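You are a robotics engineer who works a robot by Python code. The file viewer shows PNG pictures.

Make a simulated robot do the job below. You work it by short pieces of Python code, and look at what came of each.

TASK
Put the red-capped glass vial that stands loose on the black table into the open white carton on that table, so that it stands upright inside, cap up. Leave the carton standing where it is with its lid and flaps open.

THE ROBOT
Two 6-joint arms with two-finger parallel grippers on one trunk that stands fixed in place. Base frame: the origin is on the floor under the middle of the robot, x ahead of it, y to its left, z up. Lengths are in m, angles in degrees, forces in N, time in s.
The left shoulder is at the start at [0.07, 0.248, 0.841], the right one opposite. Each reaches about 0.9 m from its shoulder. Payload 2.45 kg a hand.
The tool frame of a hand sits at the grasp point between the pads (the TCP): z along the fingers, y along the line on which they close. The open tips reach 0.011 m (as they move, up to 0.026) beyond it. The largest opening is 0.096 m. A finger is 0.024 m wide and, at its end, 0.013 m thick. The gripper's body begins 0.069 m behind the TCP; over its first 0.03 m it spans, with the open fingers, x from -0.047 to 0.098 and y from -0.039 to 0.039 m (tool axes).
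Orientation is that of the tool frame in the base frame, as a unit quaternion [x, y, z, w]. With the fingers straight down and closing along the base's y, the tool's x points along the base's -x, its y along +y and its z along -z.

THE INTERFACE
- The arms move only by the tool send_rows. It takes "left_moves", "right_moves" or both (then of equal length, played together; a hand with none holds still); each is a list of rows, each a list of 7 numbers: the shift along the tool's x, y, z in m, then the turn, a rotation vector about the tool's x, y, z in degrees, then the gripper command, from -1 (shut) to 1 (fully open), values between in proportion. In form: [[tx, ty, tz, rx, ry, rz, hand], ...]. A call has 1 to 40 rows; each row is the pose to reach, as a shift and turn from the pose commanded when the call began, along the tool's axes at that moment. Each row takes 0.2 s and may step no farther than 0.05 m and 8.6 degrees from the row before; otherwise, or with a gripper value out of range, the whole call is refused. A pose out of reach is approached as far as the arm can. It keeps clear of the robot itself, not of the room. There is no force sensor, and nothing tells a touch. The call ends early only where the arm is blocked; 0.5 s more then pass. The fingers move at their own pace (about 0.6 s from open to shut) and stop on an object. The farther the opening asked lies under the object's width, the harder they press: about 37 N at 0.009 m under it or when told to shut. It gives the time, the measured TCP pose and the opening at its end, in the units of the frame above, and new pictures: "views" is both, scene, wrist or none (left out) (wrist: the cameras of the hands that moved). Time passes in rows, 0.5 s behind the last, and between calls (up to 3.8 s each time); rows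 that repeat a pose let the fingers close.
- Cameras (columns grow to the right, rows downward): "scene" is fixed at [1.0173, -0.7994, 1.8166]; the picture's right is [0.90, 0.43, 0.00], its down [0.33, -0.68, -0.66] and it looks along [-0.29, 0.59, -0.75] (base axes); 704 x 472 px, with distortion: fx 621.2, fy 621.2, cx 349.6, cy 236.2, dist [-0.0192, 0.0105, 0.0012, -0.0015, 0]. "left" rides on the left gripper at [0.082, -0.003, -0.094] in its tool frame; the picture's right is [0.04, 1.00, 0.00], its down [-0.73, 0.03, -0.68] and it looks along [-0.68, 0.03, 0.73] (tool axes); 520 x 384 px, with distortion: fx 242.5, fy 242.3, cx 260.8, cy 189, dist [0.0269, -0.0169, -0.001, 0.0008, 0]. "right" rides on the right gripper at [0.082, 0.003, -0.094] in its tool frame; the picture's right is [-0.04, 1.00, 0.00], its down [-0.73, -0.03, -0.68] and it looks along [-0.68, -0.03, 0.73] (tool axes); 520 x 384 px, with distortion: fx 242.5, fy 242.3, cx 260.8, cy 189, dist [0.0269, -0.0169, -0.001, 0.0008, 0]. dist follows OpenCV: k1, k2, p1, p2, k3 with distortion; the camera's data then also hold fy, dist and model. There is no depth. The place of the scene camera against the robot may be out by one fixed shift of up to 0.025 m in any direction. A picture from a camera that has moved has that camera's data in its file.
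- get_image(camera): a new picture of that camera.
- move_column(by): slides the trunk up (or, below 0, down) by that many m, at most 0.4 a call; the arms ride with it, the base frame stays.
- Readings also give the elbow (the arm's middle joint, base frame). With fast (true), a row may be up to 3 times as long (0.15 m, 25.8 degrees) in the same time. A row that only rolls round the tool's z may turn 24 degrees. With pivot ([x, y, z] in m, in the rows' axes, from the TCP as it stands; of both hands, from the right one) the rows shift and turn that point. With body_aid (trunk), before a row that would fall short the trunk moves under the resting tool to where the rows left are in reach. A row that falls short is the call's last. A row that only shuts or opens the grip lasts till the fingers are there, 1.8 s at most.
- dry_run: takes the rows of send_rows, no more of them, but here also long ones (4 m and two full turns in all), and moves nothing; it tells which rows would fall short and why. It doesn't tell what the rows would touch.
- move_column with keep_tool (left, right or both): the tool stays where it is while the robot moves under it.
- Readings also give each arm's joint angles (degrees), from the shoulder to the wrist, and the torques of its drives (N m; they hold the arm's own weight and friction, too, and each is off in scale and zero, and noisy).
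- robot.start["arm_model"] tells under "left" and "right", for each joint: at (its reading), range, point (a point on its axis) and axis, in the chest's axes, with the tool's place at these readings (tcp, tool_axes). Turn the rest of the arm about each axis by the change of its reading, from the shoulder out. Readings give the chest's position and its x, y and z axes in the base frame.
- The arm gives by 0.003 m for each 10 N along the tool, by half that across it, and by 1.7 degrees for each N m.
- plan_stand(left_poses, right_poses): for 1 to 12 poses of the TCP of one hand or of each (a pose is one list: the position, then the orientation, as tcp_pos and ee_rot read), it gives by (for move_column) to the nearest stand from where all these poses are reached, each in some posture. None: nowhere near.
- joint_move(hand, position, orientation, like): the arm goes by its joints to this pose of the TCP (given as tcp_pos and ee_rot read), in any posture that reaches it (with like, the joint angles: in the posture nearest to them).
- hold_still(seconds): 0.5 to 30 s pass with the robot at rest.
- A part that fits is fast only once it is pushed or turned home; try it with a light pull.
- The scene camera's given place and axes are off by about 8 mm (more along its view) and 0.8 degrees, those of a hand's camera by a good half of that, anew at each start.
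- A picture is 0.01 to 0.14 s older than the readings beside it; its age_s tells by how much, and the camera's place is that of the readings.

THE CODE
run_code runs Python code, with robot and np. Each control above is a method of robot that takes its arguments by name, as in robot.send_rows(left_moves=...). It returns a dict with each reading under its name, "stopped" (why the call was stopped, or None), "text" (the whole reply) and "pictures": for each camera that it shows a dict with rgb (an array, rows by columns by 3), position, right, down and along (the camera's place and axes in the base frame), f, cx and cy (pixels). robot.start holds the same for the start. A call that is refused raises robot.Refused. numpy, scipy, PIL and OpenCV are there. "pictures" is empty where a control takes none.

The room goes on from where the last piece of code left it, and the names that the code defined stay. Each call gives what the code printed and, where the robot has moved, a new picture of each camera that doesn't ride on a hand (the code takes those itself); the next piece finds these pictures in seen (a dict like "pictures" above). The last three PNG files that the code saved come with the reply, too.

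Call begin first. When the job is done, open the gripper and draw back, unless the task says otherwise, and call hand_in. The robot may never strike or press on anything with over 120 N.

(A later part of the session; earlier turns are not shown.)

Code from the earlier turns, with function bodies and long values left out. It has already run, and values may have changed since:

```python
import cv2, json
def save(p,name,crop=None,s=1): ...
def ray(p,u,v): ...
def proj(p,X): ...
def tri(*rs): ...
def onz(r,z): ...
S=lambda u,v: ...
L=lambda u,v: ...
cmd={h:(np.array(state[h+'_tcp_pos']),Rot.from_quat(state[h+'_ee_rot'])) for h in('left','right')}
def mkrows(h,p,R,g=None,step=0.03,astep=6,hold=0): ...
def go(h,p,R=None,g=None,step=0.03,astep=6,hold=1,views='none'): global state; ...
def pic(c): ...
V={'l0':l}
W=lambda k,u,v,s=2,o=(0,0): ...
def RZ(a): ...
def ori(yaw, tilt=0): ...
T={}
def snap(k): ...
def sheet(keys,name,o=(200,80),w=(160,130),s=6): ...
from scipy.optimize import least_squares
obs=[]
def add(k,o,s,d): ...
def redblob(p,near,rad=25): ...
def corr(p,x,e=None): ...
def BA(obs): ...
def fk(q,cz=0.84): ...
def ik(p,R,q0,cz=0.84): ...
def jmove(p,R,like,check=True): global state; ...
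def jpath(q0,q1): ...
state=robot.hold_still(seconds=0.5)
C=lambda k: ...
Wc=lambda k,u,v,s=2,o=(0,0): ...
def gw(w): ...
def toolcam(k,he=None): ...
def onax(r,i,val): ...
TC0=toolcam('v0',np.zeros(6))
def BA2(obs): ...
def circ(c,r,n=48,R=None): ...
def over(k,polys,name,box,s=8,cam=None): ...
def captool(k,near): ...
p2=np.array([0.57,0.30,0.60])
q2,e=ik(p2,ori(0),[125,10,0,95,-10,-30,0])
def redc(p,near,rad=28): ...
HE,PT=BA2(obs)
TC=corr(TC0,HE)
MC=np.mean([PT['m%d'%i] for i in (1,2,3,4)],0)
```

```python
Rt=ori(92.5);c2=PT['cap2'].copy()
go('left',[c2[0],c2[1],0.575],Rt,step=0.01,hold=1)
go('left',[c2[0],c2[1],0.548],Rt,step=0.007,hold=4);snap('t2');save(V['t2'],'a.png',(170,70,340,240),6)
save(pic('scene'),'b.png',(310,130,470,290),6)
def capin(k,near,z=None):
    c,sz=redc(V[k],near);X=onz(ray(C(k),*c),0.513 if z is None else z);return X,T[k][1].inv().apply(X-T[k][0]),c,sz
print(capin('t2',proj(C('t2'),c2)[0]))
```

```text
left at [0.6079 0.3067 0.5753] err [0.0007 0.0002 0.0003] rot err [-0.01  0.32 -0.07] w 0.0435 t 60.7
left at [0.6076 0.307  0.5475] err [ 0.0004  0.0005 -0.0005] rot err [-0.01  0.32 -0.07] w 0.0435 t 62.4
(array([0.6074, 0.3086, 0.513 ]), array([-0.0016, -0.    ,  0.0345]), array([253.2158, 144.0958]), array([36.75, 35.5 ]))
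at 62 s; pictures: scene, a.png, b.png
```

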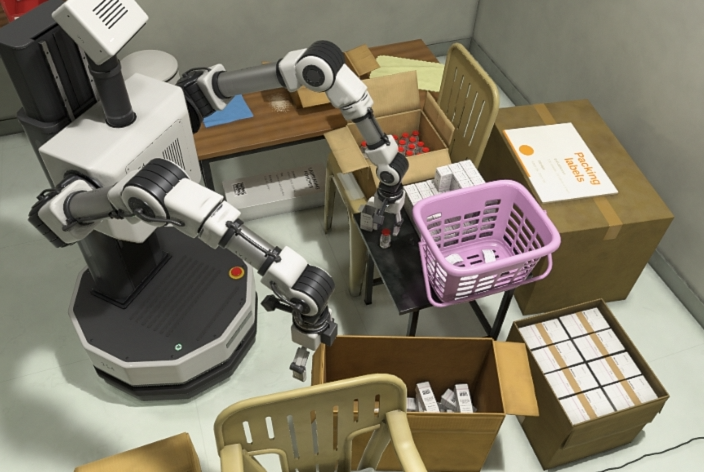

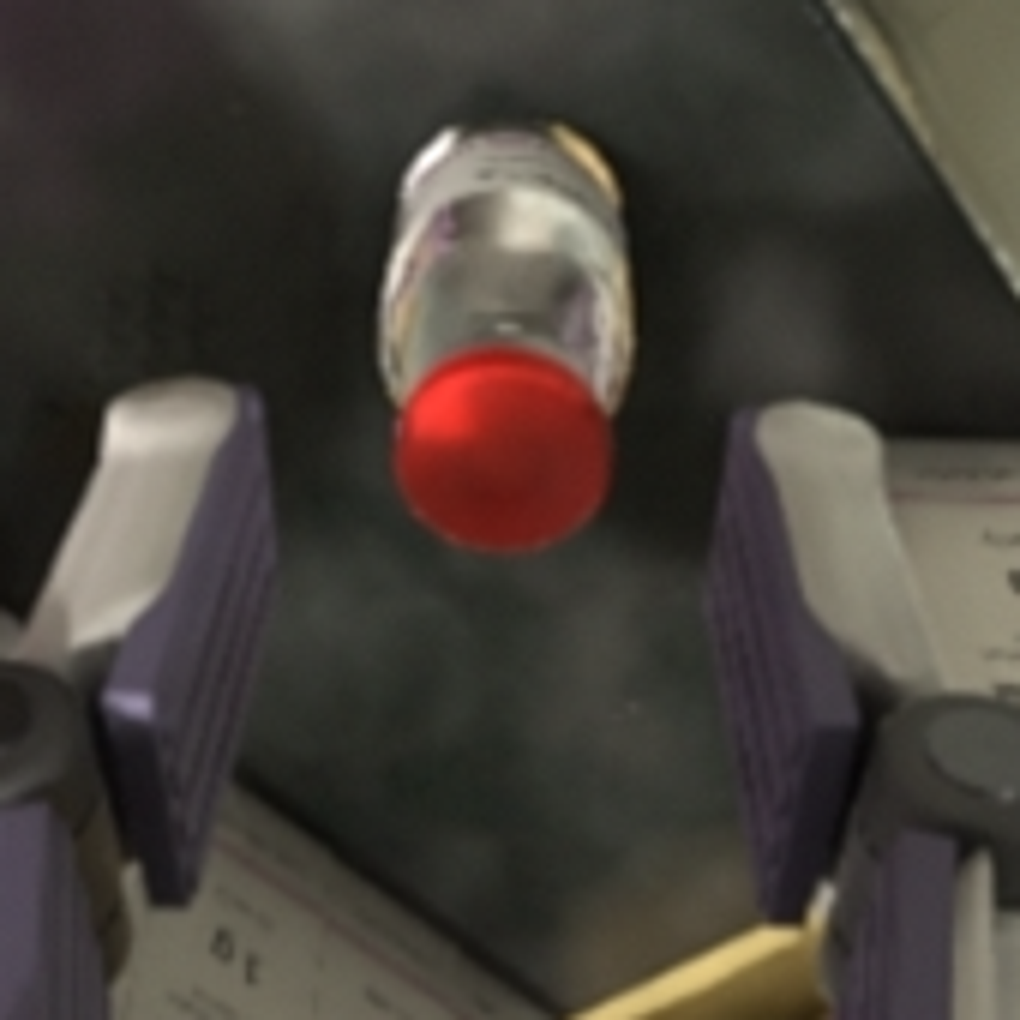

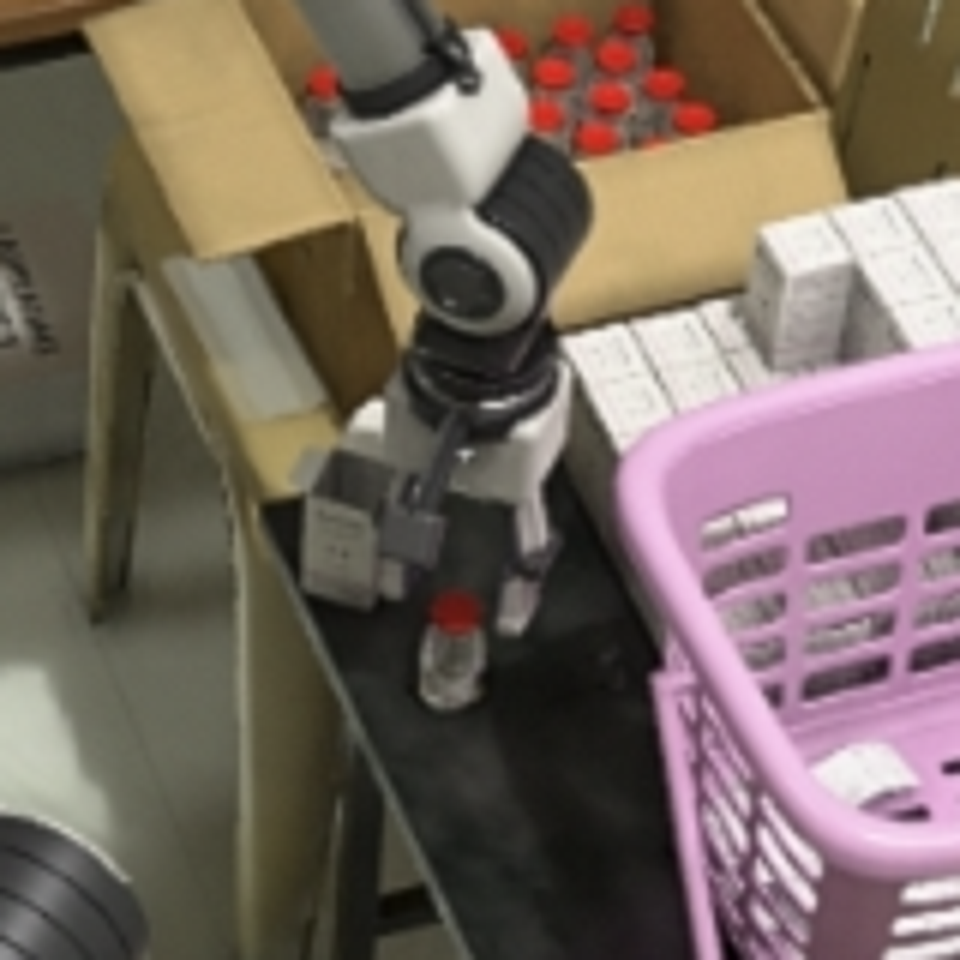

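```python
pt=np.array([c2[0],c2[1]+0.0008,0.533])
go('left',pt,Rt,step=0.005,hold=2)
go('left',pt,Rt,g=gw(0.028),hold=4);snap('t3');save(V['t3'],'a.png',(190,80,320,210),8)
print(capin('t3',proj(C('t3'),c2)[0]))
save(pic('scene'),'b.png',(350,190,420,260),12)
```

```text
left at [0.6072 0.3084 0.5326] err [ 0.      0.0011 -0.0004] rot err [-0.01  0.49 -0.23] w 0.0435 t 63.7
left at [0.6069 0.3079 0.5325] err [-0.0003  0.0006 -0.0005] rot err [ 0.24 -0.08 -0.07] w 0.0278 t 65.1
(array([0.6084, 0.3083, 0.513 ]), array([-0.0003, -0.0015,  0.0195]), array([252.1634, 157.6803]), array([37.75, 36.75]))
at 65 s; pictures: scene, a.png, b.png
```

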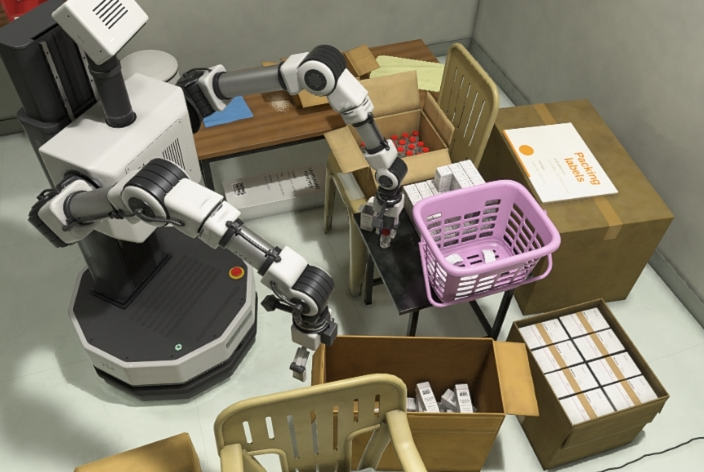

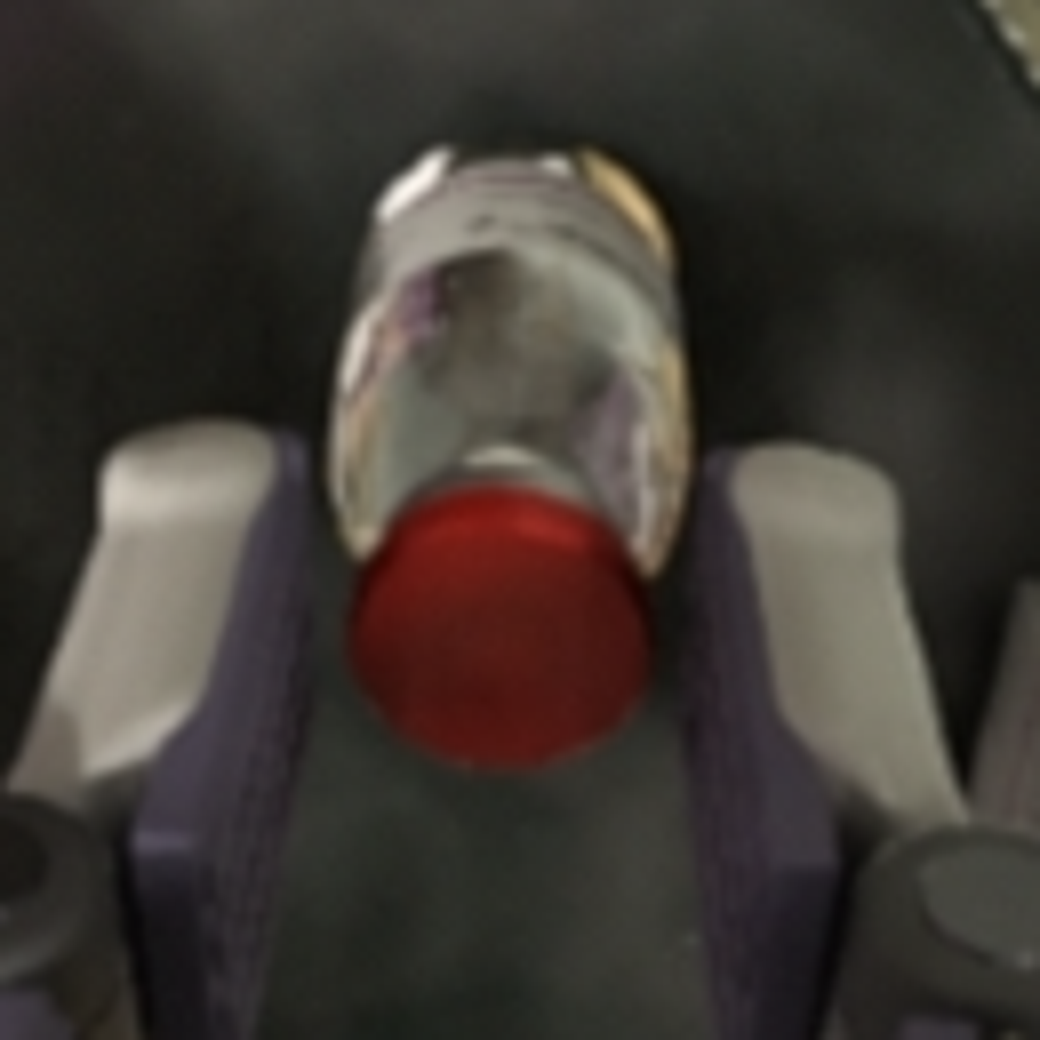

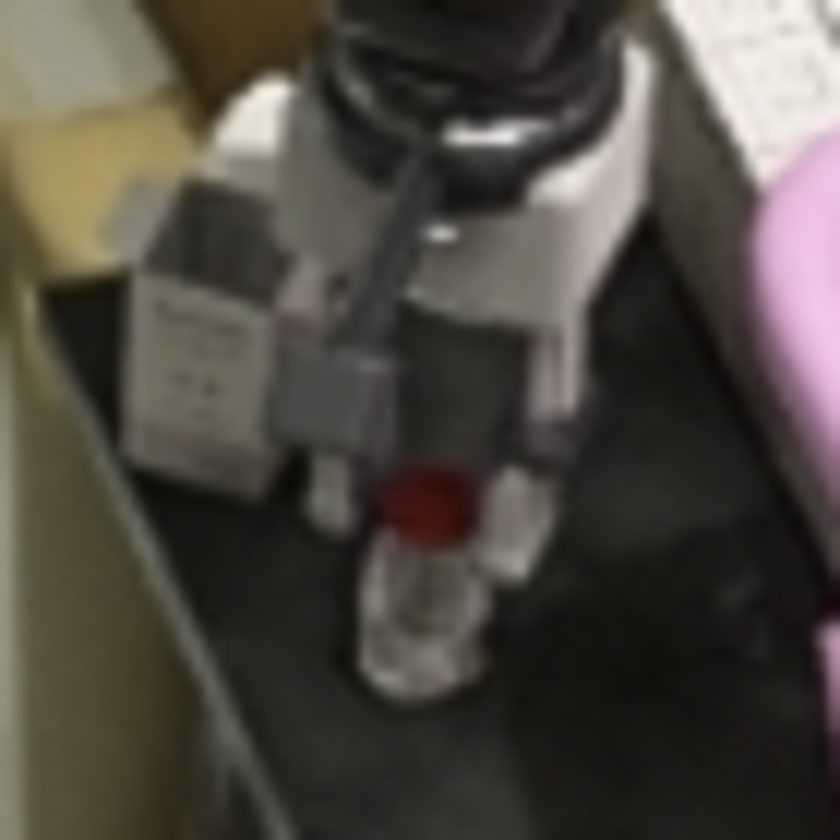

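```python
print(proj(TC,[[0,0,0.0222],[0.0107,0,0.0222],[-0.0105,0,0.0222],[0,0,0.0195]]))
print(proj(toolcam('t3'),[[0,0,0.0222],[0.0107,0,0.0222],[-0.0105,0,0.0222],[0,0,0.0195]]))
for k in ['v0','t0','t1','t2','t3','c0','c2']:
    q=toolcam(k,np.zeros(6));print(k,q['position'],q['along'])
print(V['t3']['position'],T['t3'][0])
```

```text
[[251.9298 152.0428]
 [252.3147 136.0325]
 [251.5883 166.2349]
 [251.8366 154.6554]]
[[254.8363 154.6656]
 [255.3412 138.6453]
 [254.3893 168.8529]
 [254.7841 157.3429]]
v0 [ 0.0826 -0.0009 -0.0964] [-0.6773  0.028   0.7352]
t0 [ 0.0822 -0.0039 -0.0935] [-0.6784  0.0289  0.7341]
t1 [ 0.0831 -0.0024 -0.0926] [-0.6782  0.0301  0.7342]
t2 [ 0.0822 -0.0016 -0.094 ] [-0.6791  0.0281  0.7335]
t3 [ 0.083  -0.0025 -0.0941] [-0.6779  0.0267  0.7347]
c0 [ 0.0815 -0.0022 -0.0953] [-0.6766  0.0263  0.7359]
c2 [ 0.0822 -0.0024 -0.0942] [-0.6795  0.0267  0.7332]
[0.6128 0.2247 0.6263] [0.6069 0.3079 0.5325]
at 65 s; pictures: none, as the robot has not moved
```

```python
qs=[toolcam(k,np.zeros(6)) for k in T]
TC0=dict(qs[0]);TC0.update({n:np.mean([q[n] for q in qs],0) for n in('position','right','down','along')})
print({n:TC0[n] for n in('position','right','down','along')},np.std([q['position'] for q in qs],0),len(qs))
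for k in('t2','t3'):
    obs.append((k,'cap2',*redc(V[k],proj(C(k),c2)[0])[0]))
HE,PT=BA2(obs);TC=corr(TC0,HE)
for n in PT: print(n,PT[n])
MC=np.mean([PT['m%d'%i] for i in (1,2,3,4)],0);print('centre',MC)
print(TC['position'])
r=ray(TC,252.16,157.68)
print([onax(r,2,z) for z in(0.016,0.018,0.02)])
```

```text
{'position': array([ 0.0827, -0.0028, -0.0944]), 'right': array([ 0.0403,  0.9992, -0.0004]), 'down': array([-0.7338,  0.0293, -0.6787]), 'along': array([-0.6781,  0.0276,  0.7344])} [0.0007 0.001  0.0012] 22
rms px 0.3634720368098821 handeye [0.0037 0.0017 0.0001] [0.1431 0.3388 0.0133] sd [0.0003 0.0009 0.0007] [0.133  0.132  0.1358]
[[ 0.0115  0.0233  0.023 ]
 [-0.0109  0.0229  0.023 ]
 [ 0.0107  0.0237 -0.0196]
 [-0.0093  0.0235 -0.0196]
 [ 0.0108  0.0102  0.0255]
 [-0.0105  0.0099  0.0255]
 [ 0.0108  0.0107 -0.0178]
 [-0.0103  0.0106 -0.0177]]
b1 [0.5144 0.3354 0.456 ]
b2 [0.5123 0.3711 0.4555]
b4 [0.5501 0.3369 0.4563]
cap [0.7021 0.2435 0.5121]
cap2 [0.6062 0.3076 0.5123]
fa1 [0.5018 0.341  0.5218]
fa2 [0.5006 0.3658 0.5218]
fb1 [0.5627 0.3437 0.5216]
fb2 [0.5616 0.3691 0.5216]
m1 [0.515  0.3362 0.5222]
m2 [0.5133 0.3708 0.5222]
m3 [0.5486 0.3724 0.5221]
m4 [0.5502 0.3378 0.5221]
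s2 [0.7362 0.2672 0.5158]
s3 [0.7314 0.2662 0.5453]
s4 [0.7288 0.2663 0.5723]
s5 [0.7255 0.2659 0.6003]
sk [0.7311 0.3318 0.4554]
centre [0.5318 0.3543 0.5222]
[ 0.0815  0.001  -0.0954]
[array([0.0027, 0.0002, 0.016 ]), array([0.0012, 0.0002, 0.018 ]), array([-0.0002,  0.0001,  0.02  ])]
at 65 s; pictures: none, as the robot has not moved
```

```python
pt[2]=0.535
go('left',pt,Rt,hold=2)
go('left',pt,Rt,g=gw(0.015),hold=4);snap('t4');save(V['t4'],'a.png',(190,80,320,210),8)
print(redc(V['t4'],(252,156)))
go('left',pt+[0,0,0.008],Rt,step=0.003,hold=4);snap('t5');save(V['t5'],'b.png',(190,80,320,210),8)
print(redc(V['t5'],(252,156)))
```

```text
left at [0.6069 0.3088 0.5354] err [-0.0003  0.0015  0.0004] rot err [ 0.24 -0.08 -0.07] w 0.0278 t 65.8
left at [0.6067 0.3083 0.5356] err [-0.0005  0.001   0.0006] rot err [ 0.16  0.   -0.07] w 0.0222 t 67.2
(array([252.118, 154.277]), array([36.  , 36.75]))
left at [0.6069 0.3073 0.5436] err [-0.0003  0.      0.0006] rot err [ 0.16  0.   -0.07] w 0.0222 t 68.7
(array([252.0775, 154.1822]), array([35.25, 36.  ]))
at 69 s; pictures: scene, a.png, b.png
```

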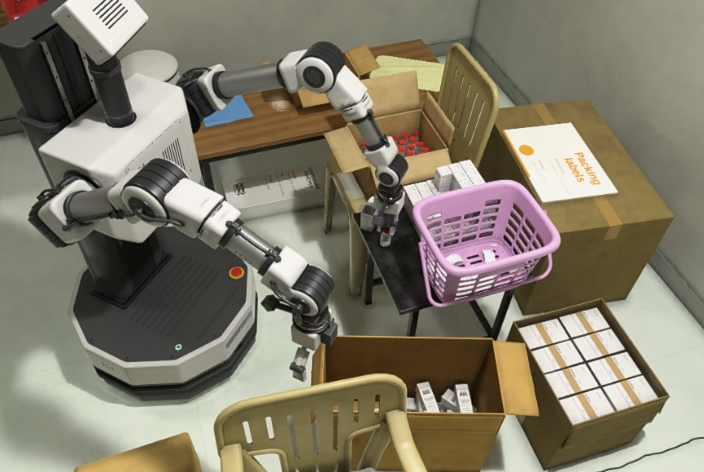

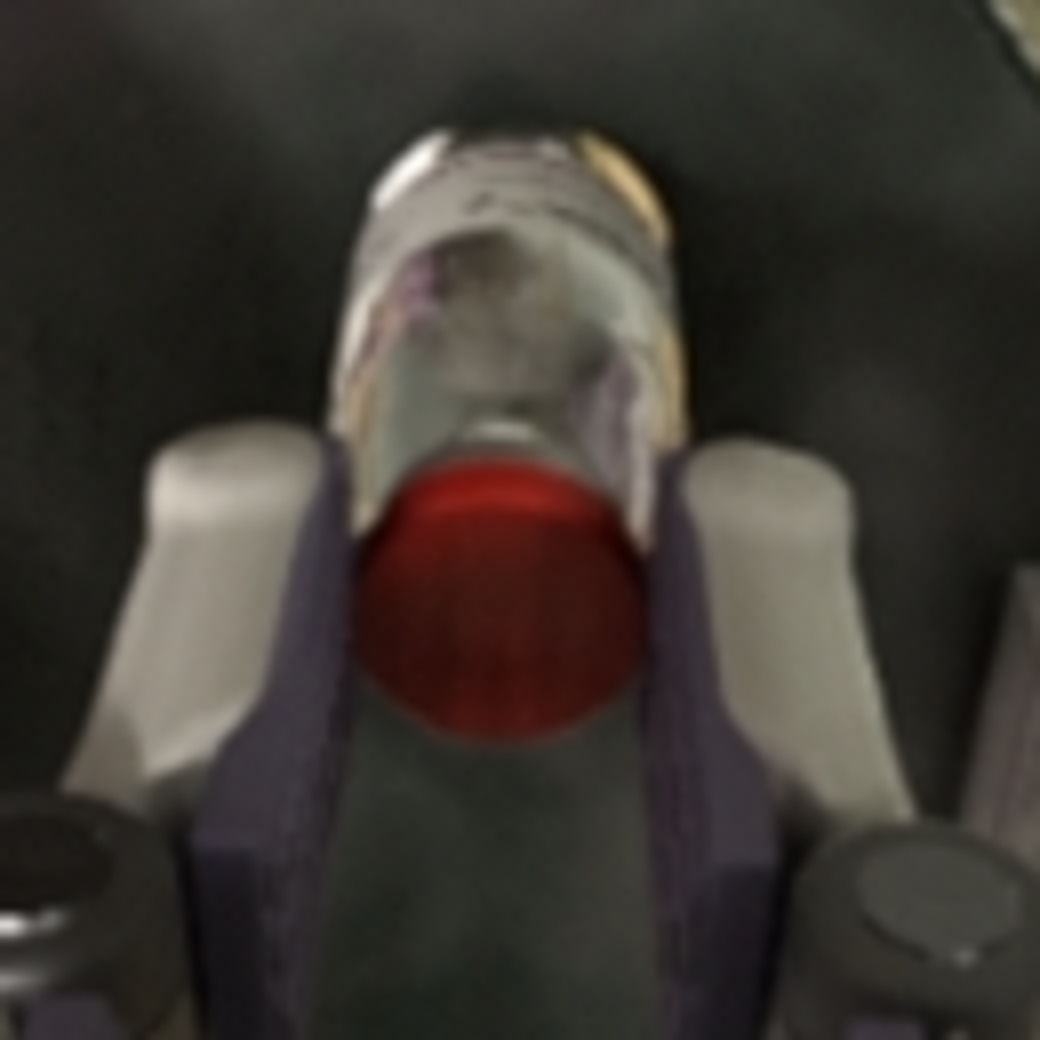

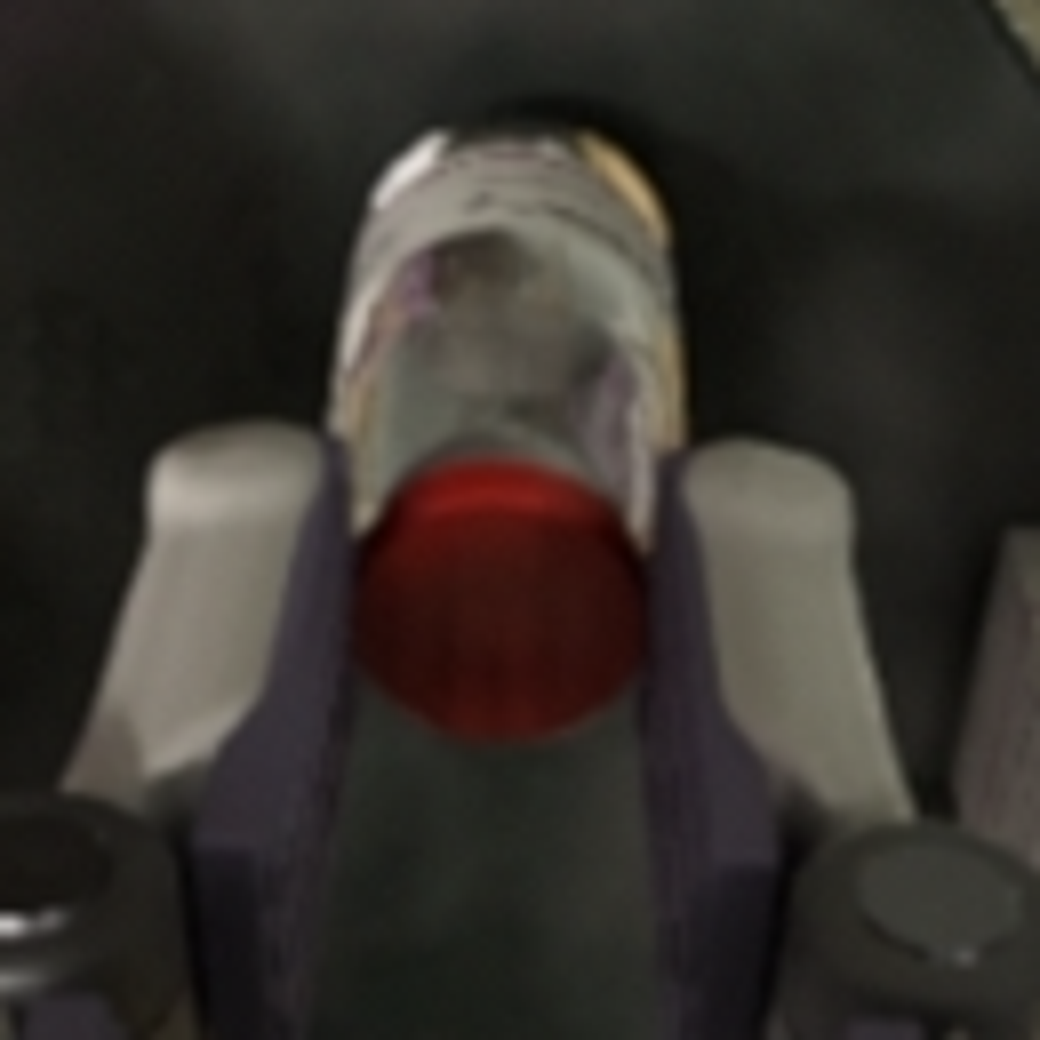

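```python
vo=onax(ray(TC,252.1,154.2),2,0.0229);print(vo)
ZB=0.0792
go('left',[0.60,0.308,0.617],Rt,step=0.012,hold=0)
pc=MC-Rt.apply([vo[0],vo[1],0]);print(pc)
go('left',[pc[0],pc[1],0.617],Rt,step=0.012,hold=1)
go('left',[pc[0],pc[1],0.610],Rt,step=0.004,hold=4);snap('i0')
def model(k):
    m=np.array([PT['m%d'%i] for i in (1,2,3,4,1)]);return [m,np.array([PT['b1'],PT['b4']])]
save(V['i0'],'a.png',(190,50,320,190),8)
over('i0',model('i0'),'b.png',(190,50,320,190),8)
```

```text
[0.0002 0.     0.0229]
left at [0.5989 0.3091 0.6171] err [-0.0011  0.0011  0.0001] rot err [ 0.16  0.   -0.07] w 0.0222 t 70.5
[0.5318 0.3545 0.5222]
left at [0.5322 0.3541 0.6173] err [ 0.0004 -0.0004  0.0003] rot err [ 0.16  0.   -0.07] w 0.0222 t 72.4
left at [0.5319 0.3551 0.61  ] err [0.0001 0.0006 0.    ] rot err [ 0.16  0.   -0.07] w 0.0222 t 73.7
at 74 s; pictures: scene, a.png, b.png
```

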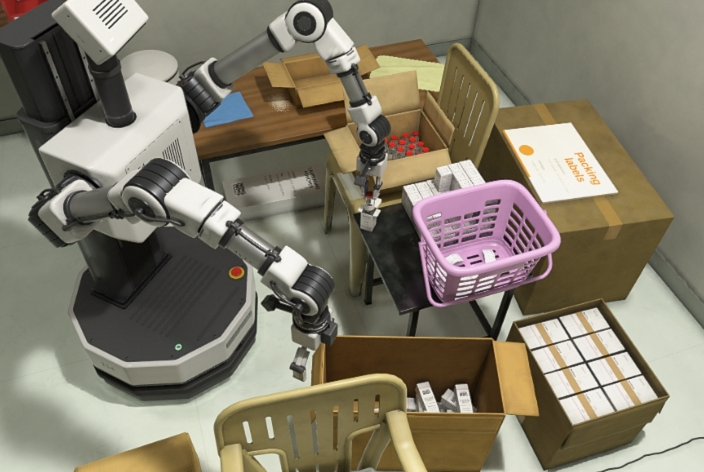

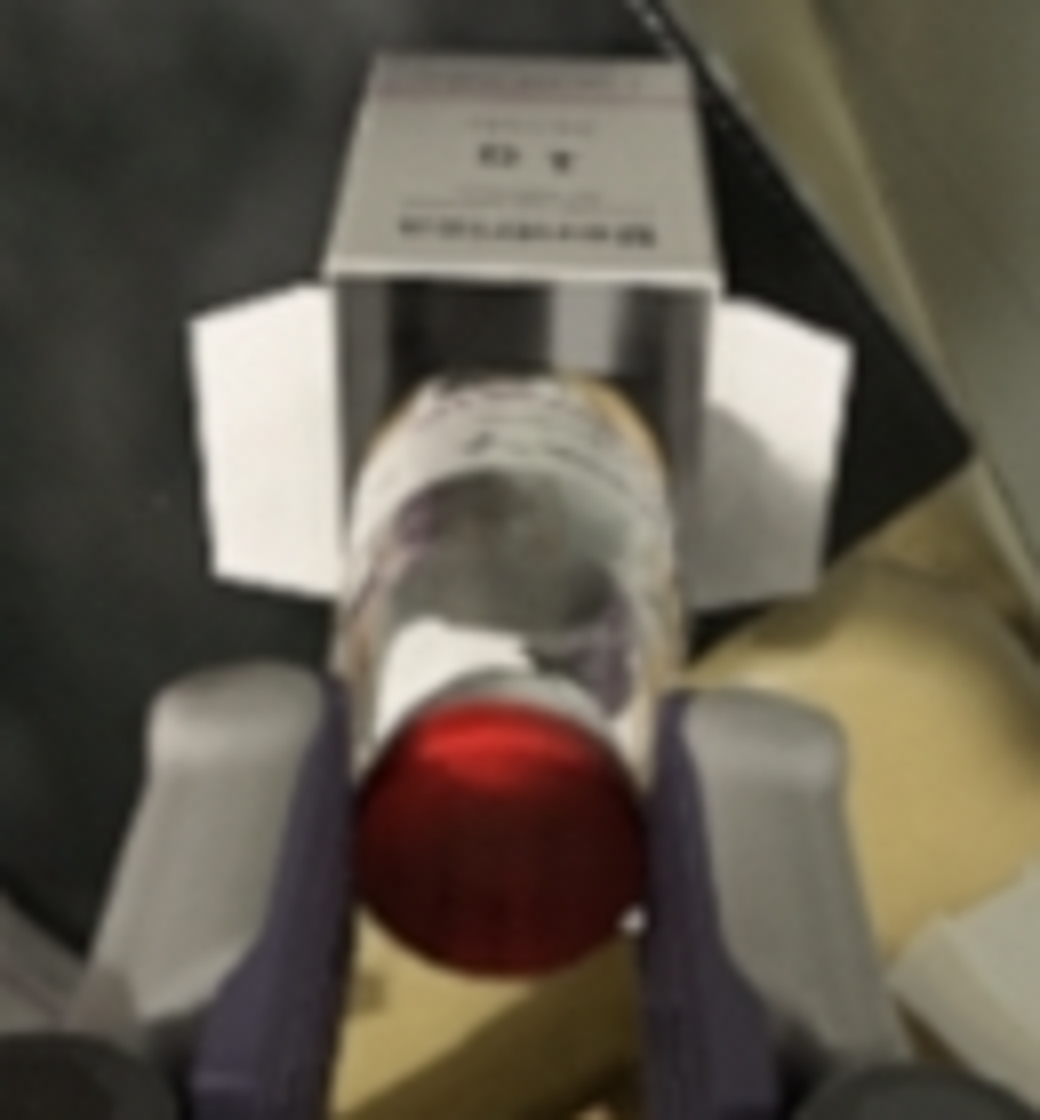

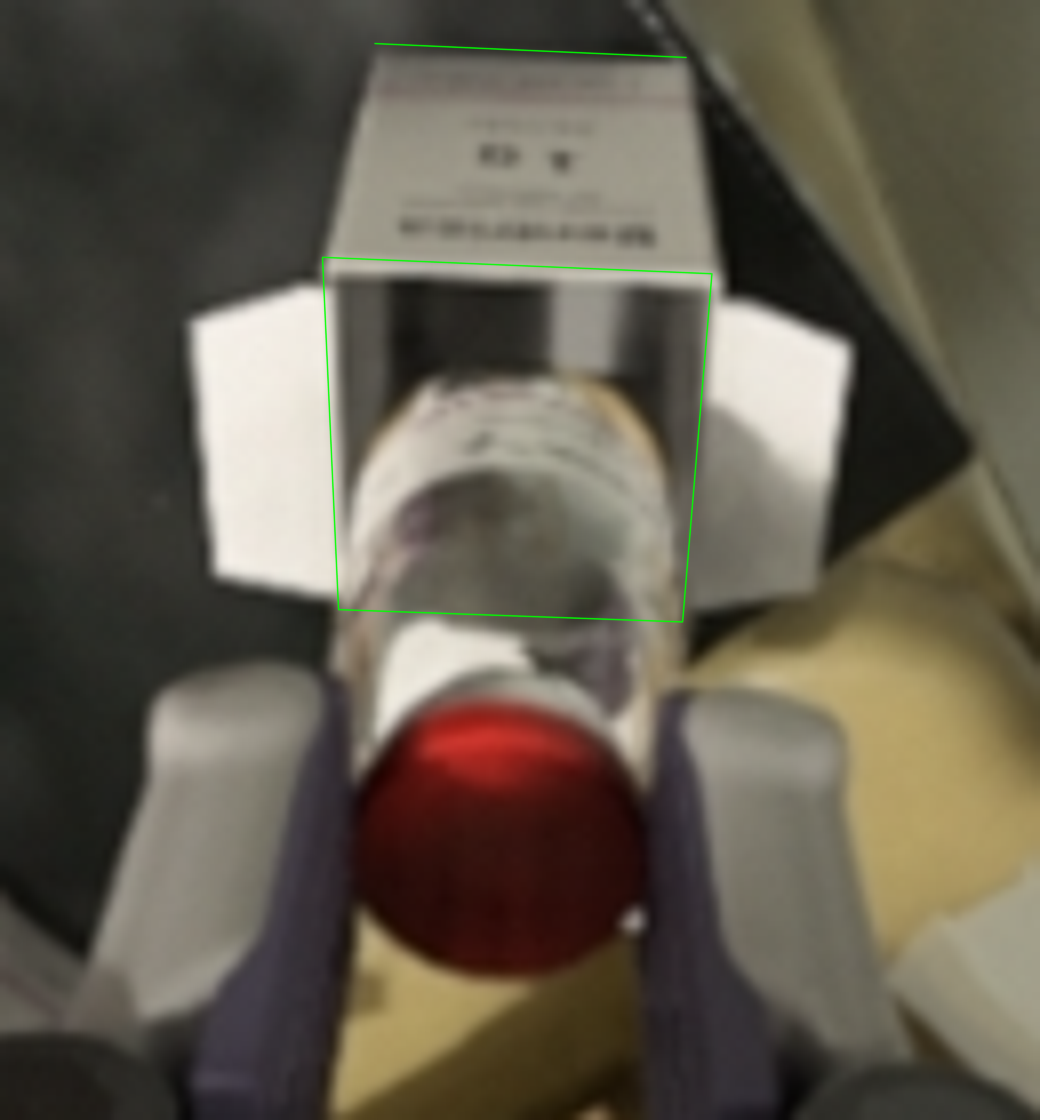

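```python
def locate(d,R,o=(190,50),s=8):
    uv=np.array([[o[0]+u/s-.5,o[1]+v/s-.5] for u,v in d.values()]);X=np.array([PT[n] for n in d])
    f=lambda p:(proj(TC,R.inv().apply(X-p))-uv).ravel()
    r=least_squares(f,cmd['left'][0],x_scale=0.001);print('tcp',r.x,'rms',np.sqrt(np.mean(r.fun**2)),'mouth centre in tool',R.inv().apply(MC-r.x))
    g=lambda p:f(np.r_[p,cmd['left'][0][2]])
    r=least_squares(g,cmd['left'][0][:2],x_scale=0.001);print(' z fixed: tcp',r.x,'rms',np.sqrt(np.mean(r.fun**2)),'mouth centre in tool',R.inv().apply(MC-np.r_[r.x,cmd['left'][0][2]]))
locate(dict(m4=(329,272),m1=(716,284),fb1=(188,324),fb2=(215,576),fa1=(853,346),fa2=(817,591),b4=(378,55),b1=(686,63)),Rt)
def vialmodel(x=0,y=0): return [circ([x,y,z],r) for z,r in((0.0208,.0112),(0.025,.0112),(0.043,.015),(0.077,.015))]
over('i0',vialmodel(),'b.png',(190,50,320,190),8,cam=TC)
R0=ori(2.5)
go('left',[pc[0],pc[1],0.612],R0,astep=6,hold=4)
go('left',[pc[0],pc[1],0.610],R0,hold=4);snap('i1');save(V['i1'],'a.png',(190,50,320,190),8)
```

```text
tcp [0.5321 0.3549 0.608 ] rms 0.32283204461041354 mouth centre in tool [0.0006 0.0004 0.0858]
 z fixed: tcp [0.5322 0.3542] rms 0.430788580077724 mouth centre in tool [-0.0001  0.0004  0.0878]
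left at [0.5307 0.3552 0.6108] err [-0.0011  0.0007 -0.0012] rot err [-0.12  0.34  0.02] w 0.0222 t 77.6
left at [0.5321 0.3549 0.6101] err [0.0003 0.0004 0.0001] rot err [-0.12  0.34  0.02] w 0.0222 t 78.7
at 79 s; pictures: scene, b.png, a.png
```

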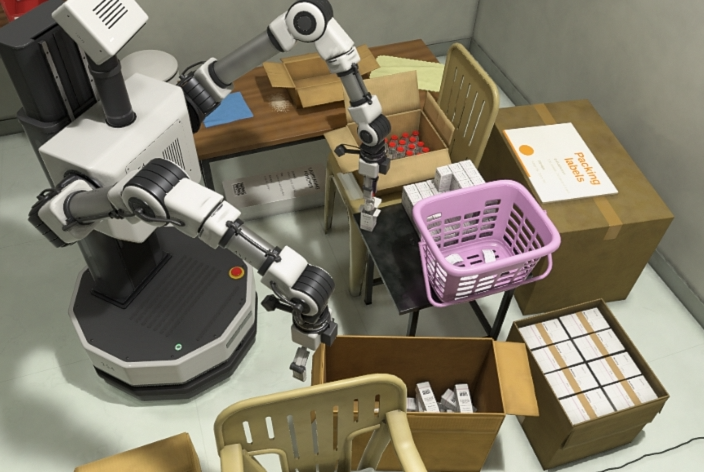

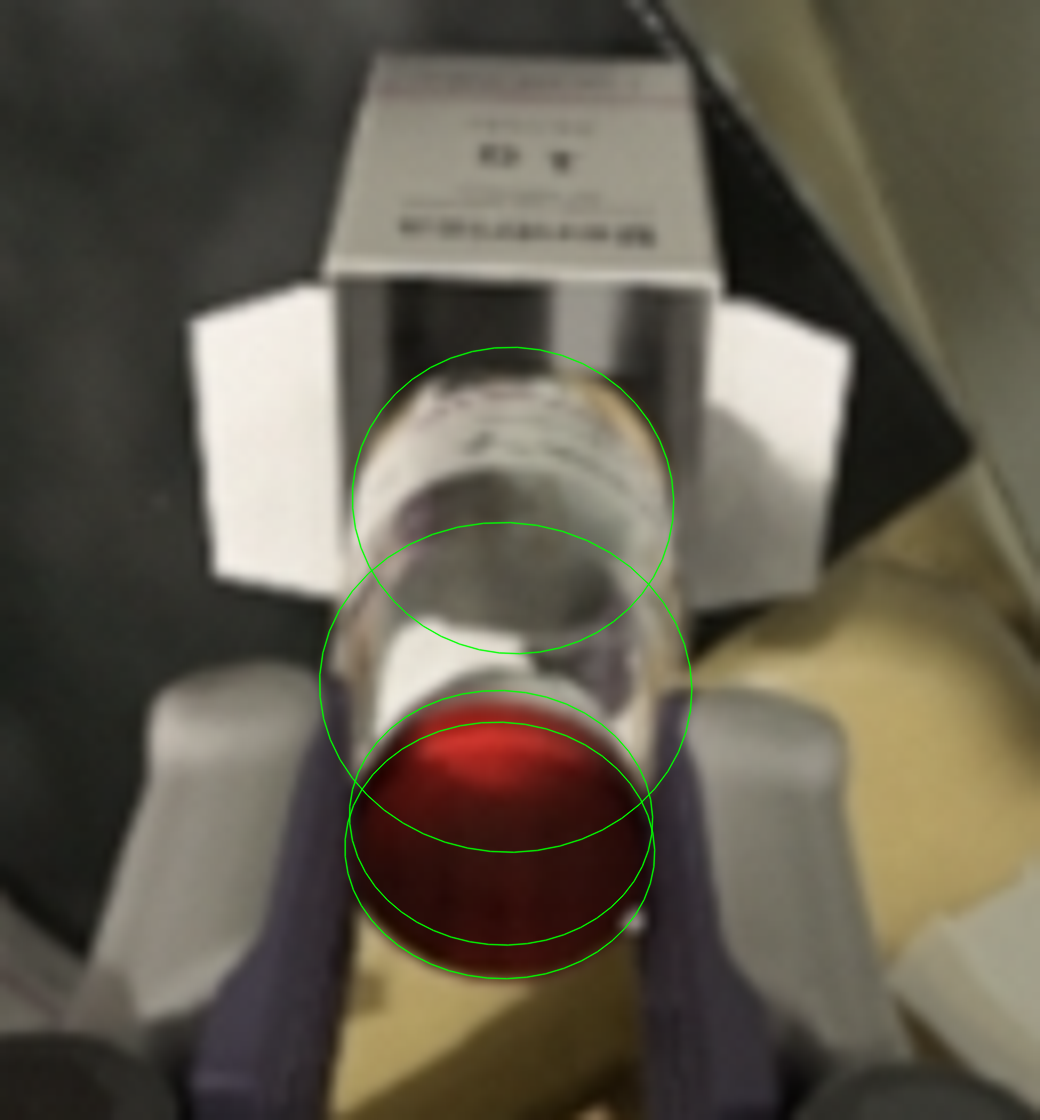

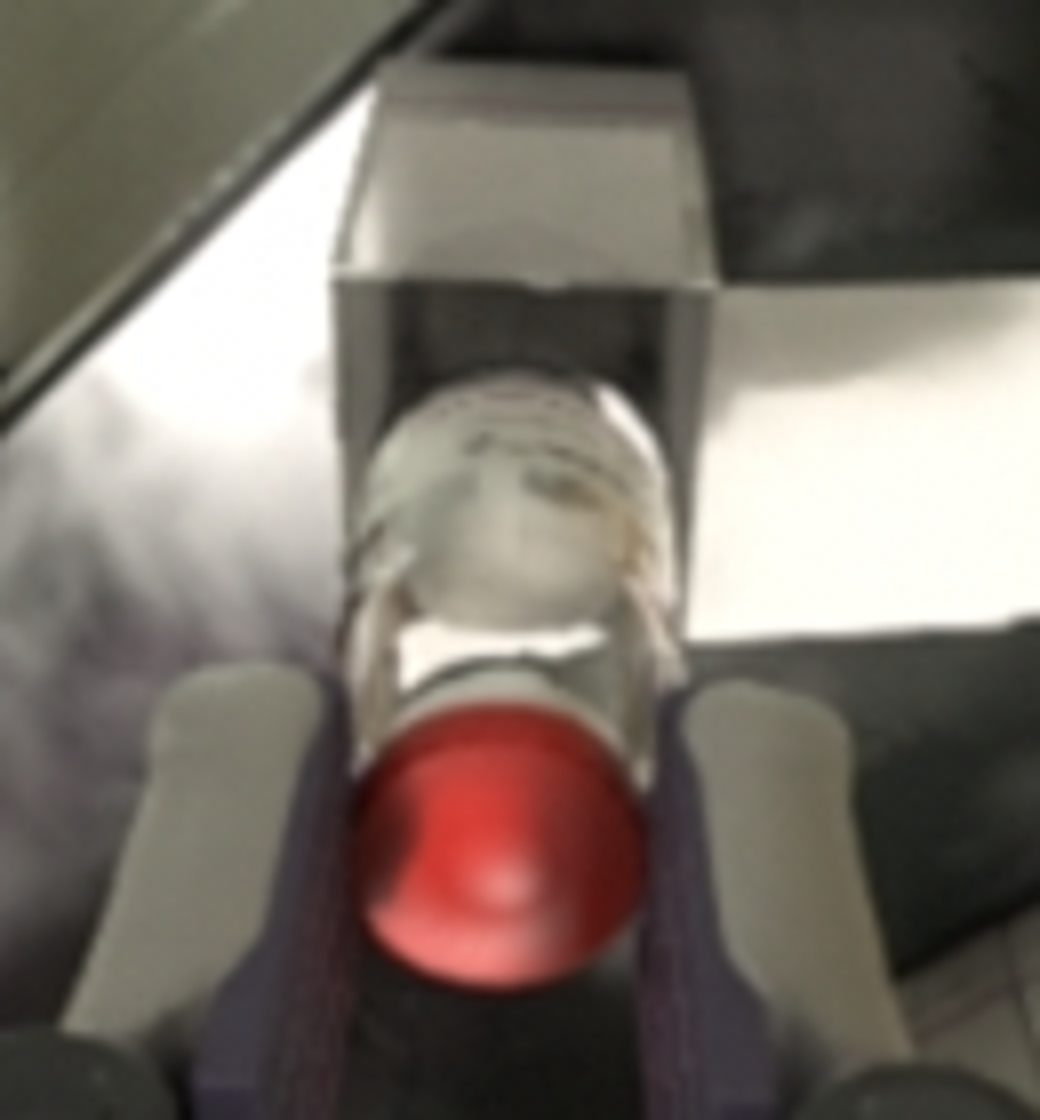

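```python
locate(dict(m1=(333,274),m2=(715,287),b1=(381,62),b2=(686,72)),R0)
pi=np.array([0.5316,0.3546,0.603])
go('left',pi,R0,step=0.002,hold=3);snap('i2');save(V['i2'],'a.png',(190,50,320,190),8)
```

```text
tcp [0.5308 0.3536 0.6104] rms 0.2723943929080916 mouth centre in tool [-0.001   0.0007  0.0883]
 z fixed: tcp [0.5309 0.3536] rms 0.275117215590919 mouth centre in tool [-0.0009  0.0007  0.0878]
left at [0.5319 0.3557 0.6022] err [ 0.0003  0.0011 -0.0008] rot err [-0.12  0.34  0.02] w 0.0222 t 80.2
at 80 s; pictures: scene, a.png
```

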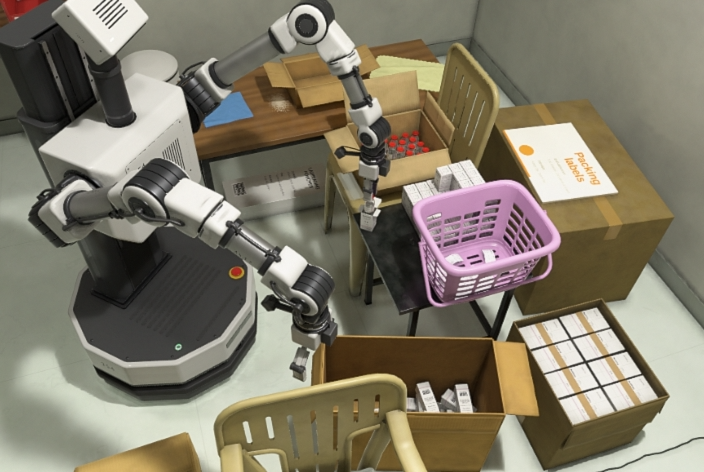

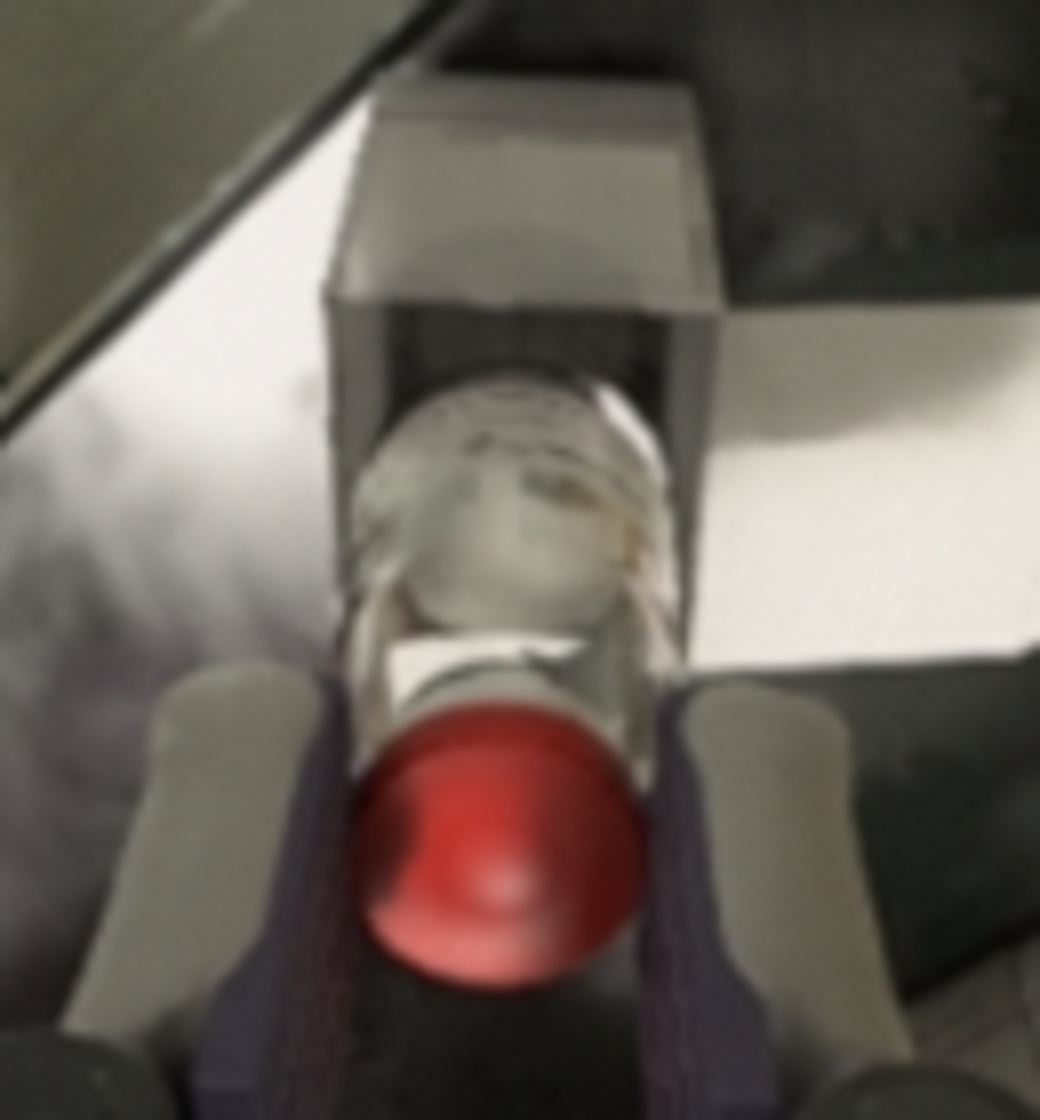

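```python
locate(dict(m1=(328,297),m2=(721,311),b1=(378,74),b2=(690,86)),R0)
pi=np.array([0.5316,0.3549,0.591])
go('left',pi,R0,step=0.002,hold=3);snap('i3');save(V['i3'],'a.png',(190,50,320,190),8)
```

```text
tcp [0.5312 0.3535 0.6037] rms 0.27525574954481646 mouth centre in tool [-0.0007  0.0008  0.0815]
 z fixed: tcp [0.5314 0.3535] rms 0.28212206140118257 mouth centre in tool [-0.0004  0.0008  0.0808]
left at [0.5312 0.3549 0.5899] err [-0.0004  0.     -0.0011] rot err [-0.12  0.34  0.02] w 0.0222 t 82.3
at 82 s; pictures: scene, a.png
```

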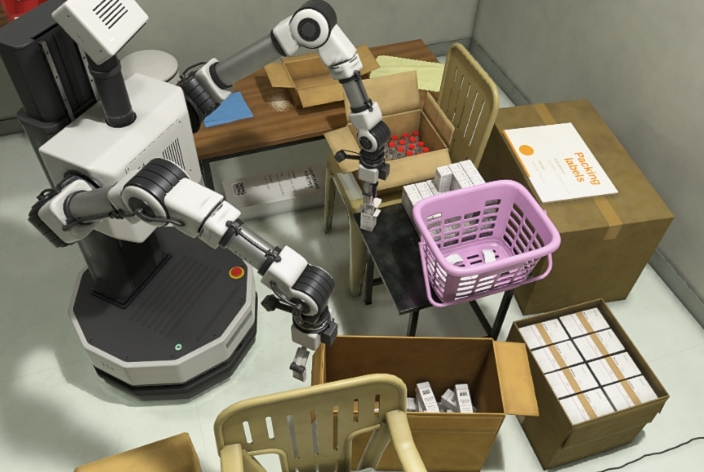

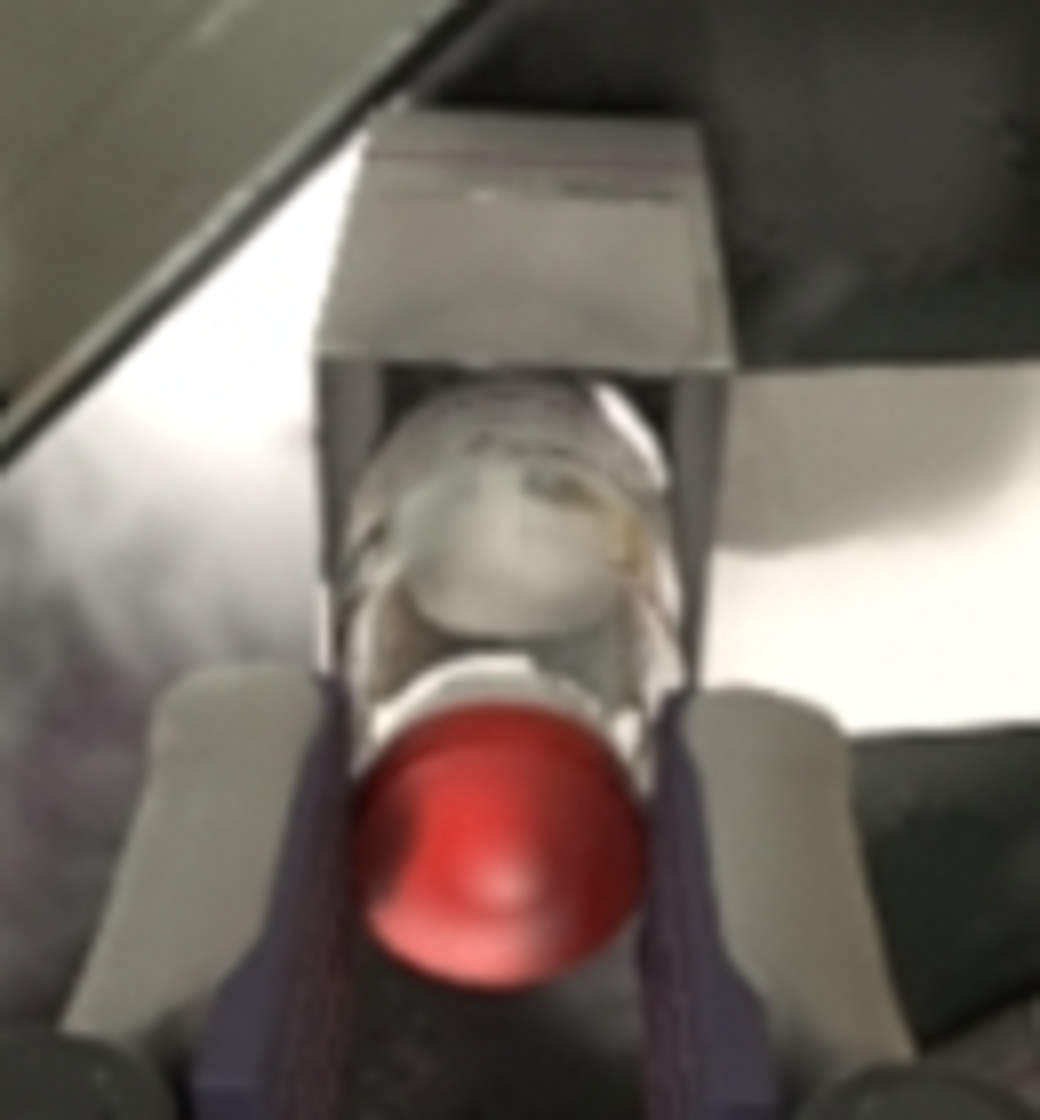

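```python
locate(dict(m1=(316,354),m2=(733,368),b1=(372,110),b2=(699,122)),R0)
pi=np.array([0.5318,0.3551,0.554])
go('left',pi,R0,step=0.003,hold=3);snap('i4');save(V['i4'],'a.png',(185,60,325,200),8)
```

```text
tcp [0.5312 0.3532 0.5907] rms 0.373462182261346 mouth centre in tool [-0.0007  0.001   0.0685]
 z fixed: tcp [0.5311 0.3532] rms 0.37495975852689095 mouth centre in tool [-0.0008  0.001   0.0688]
left at [0.5325 0.3548 0.5544] err [ 0.0007 -0.0003  0.0004] rot err [-0.12  0.34  0.02] w 0.0222 t 85.6
at 86 s; pictures: scene, a.png
```

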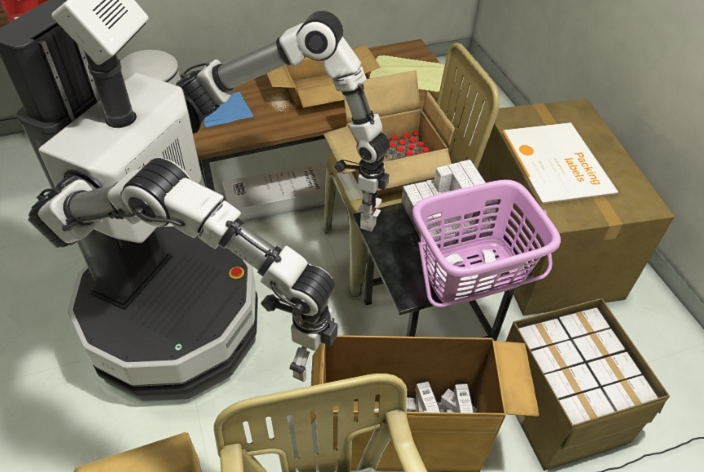

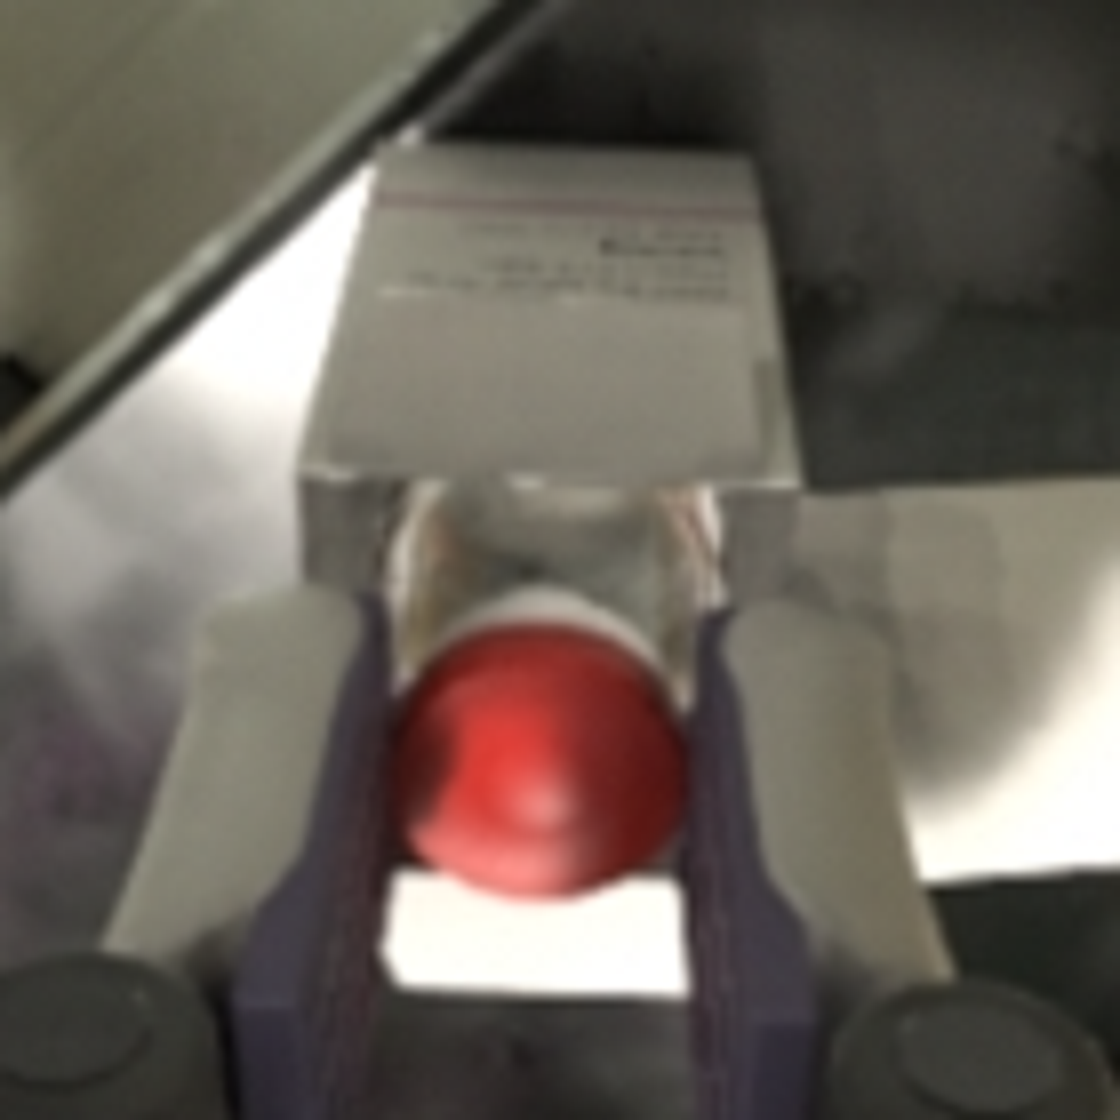

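```python
locate(dict(m1=(301,472),m2=(801,490),b1=(381,145),b2=(749,156)),R0,o=(185,60))
pi=np.array([0.5318,0.3552,0.549])
go('left',pi,R0,step=0.0015,hold=3);snap('i5');save(V['i5'],'a.png',(185,60,325,200),8)
print(state['left_joint torques'])
```

```text
tcp [0.5311 0.3538 0.5547] rms 0.4997454276772113 mouth centre in tool [-0.0007  0.0004  0.0326]
 z fixed: tcp [0.5314 0.3538] rms 0.5129760115947748 mouth centre in tool [-0.0004  0.0005  0.0318]
left at [0.5319 0.3556 0.5496] err [0.0001 0.0004 0.0006] rot err [-0.12  0.34  0.02] w 0.0222 t 87.1
[20.98, -4.14, 0.94, -3.53, -0.04, 0.01, 0.06]
at 87 s; pictures: scene, a.png
```

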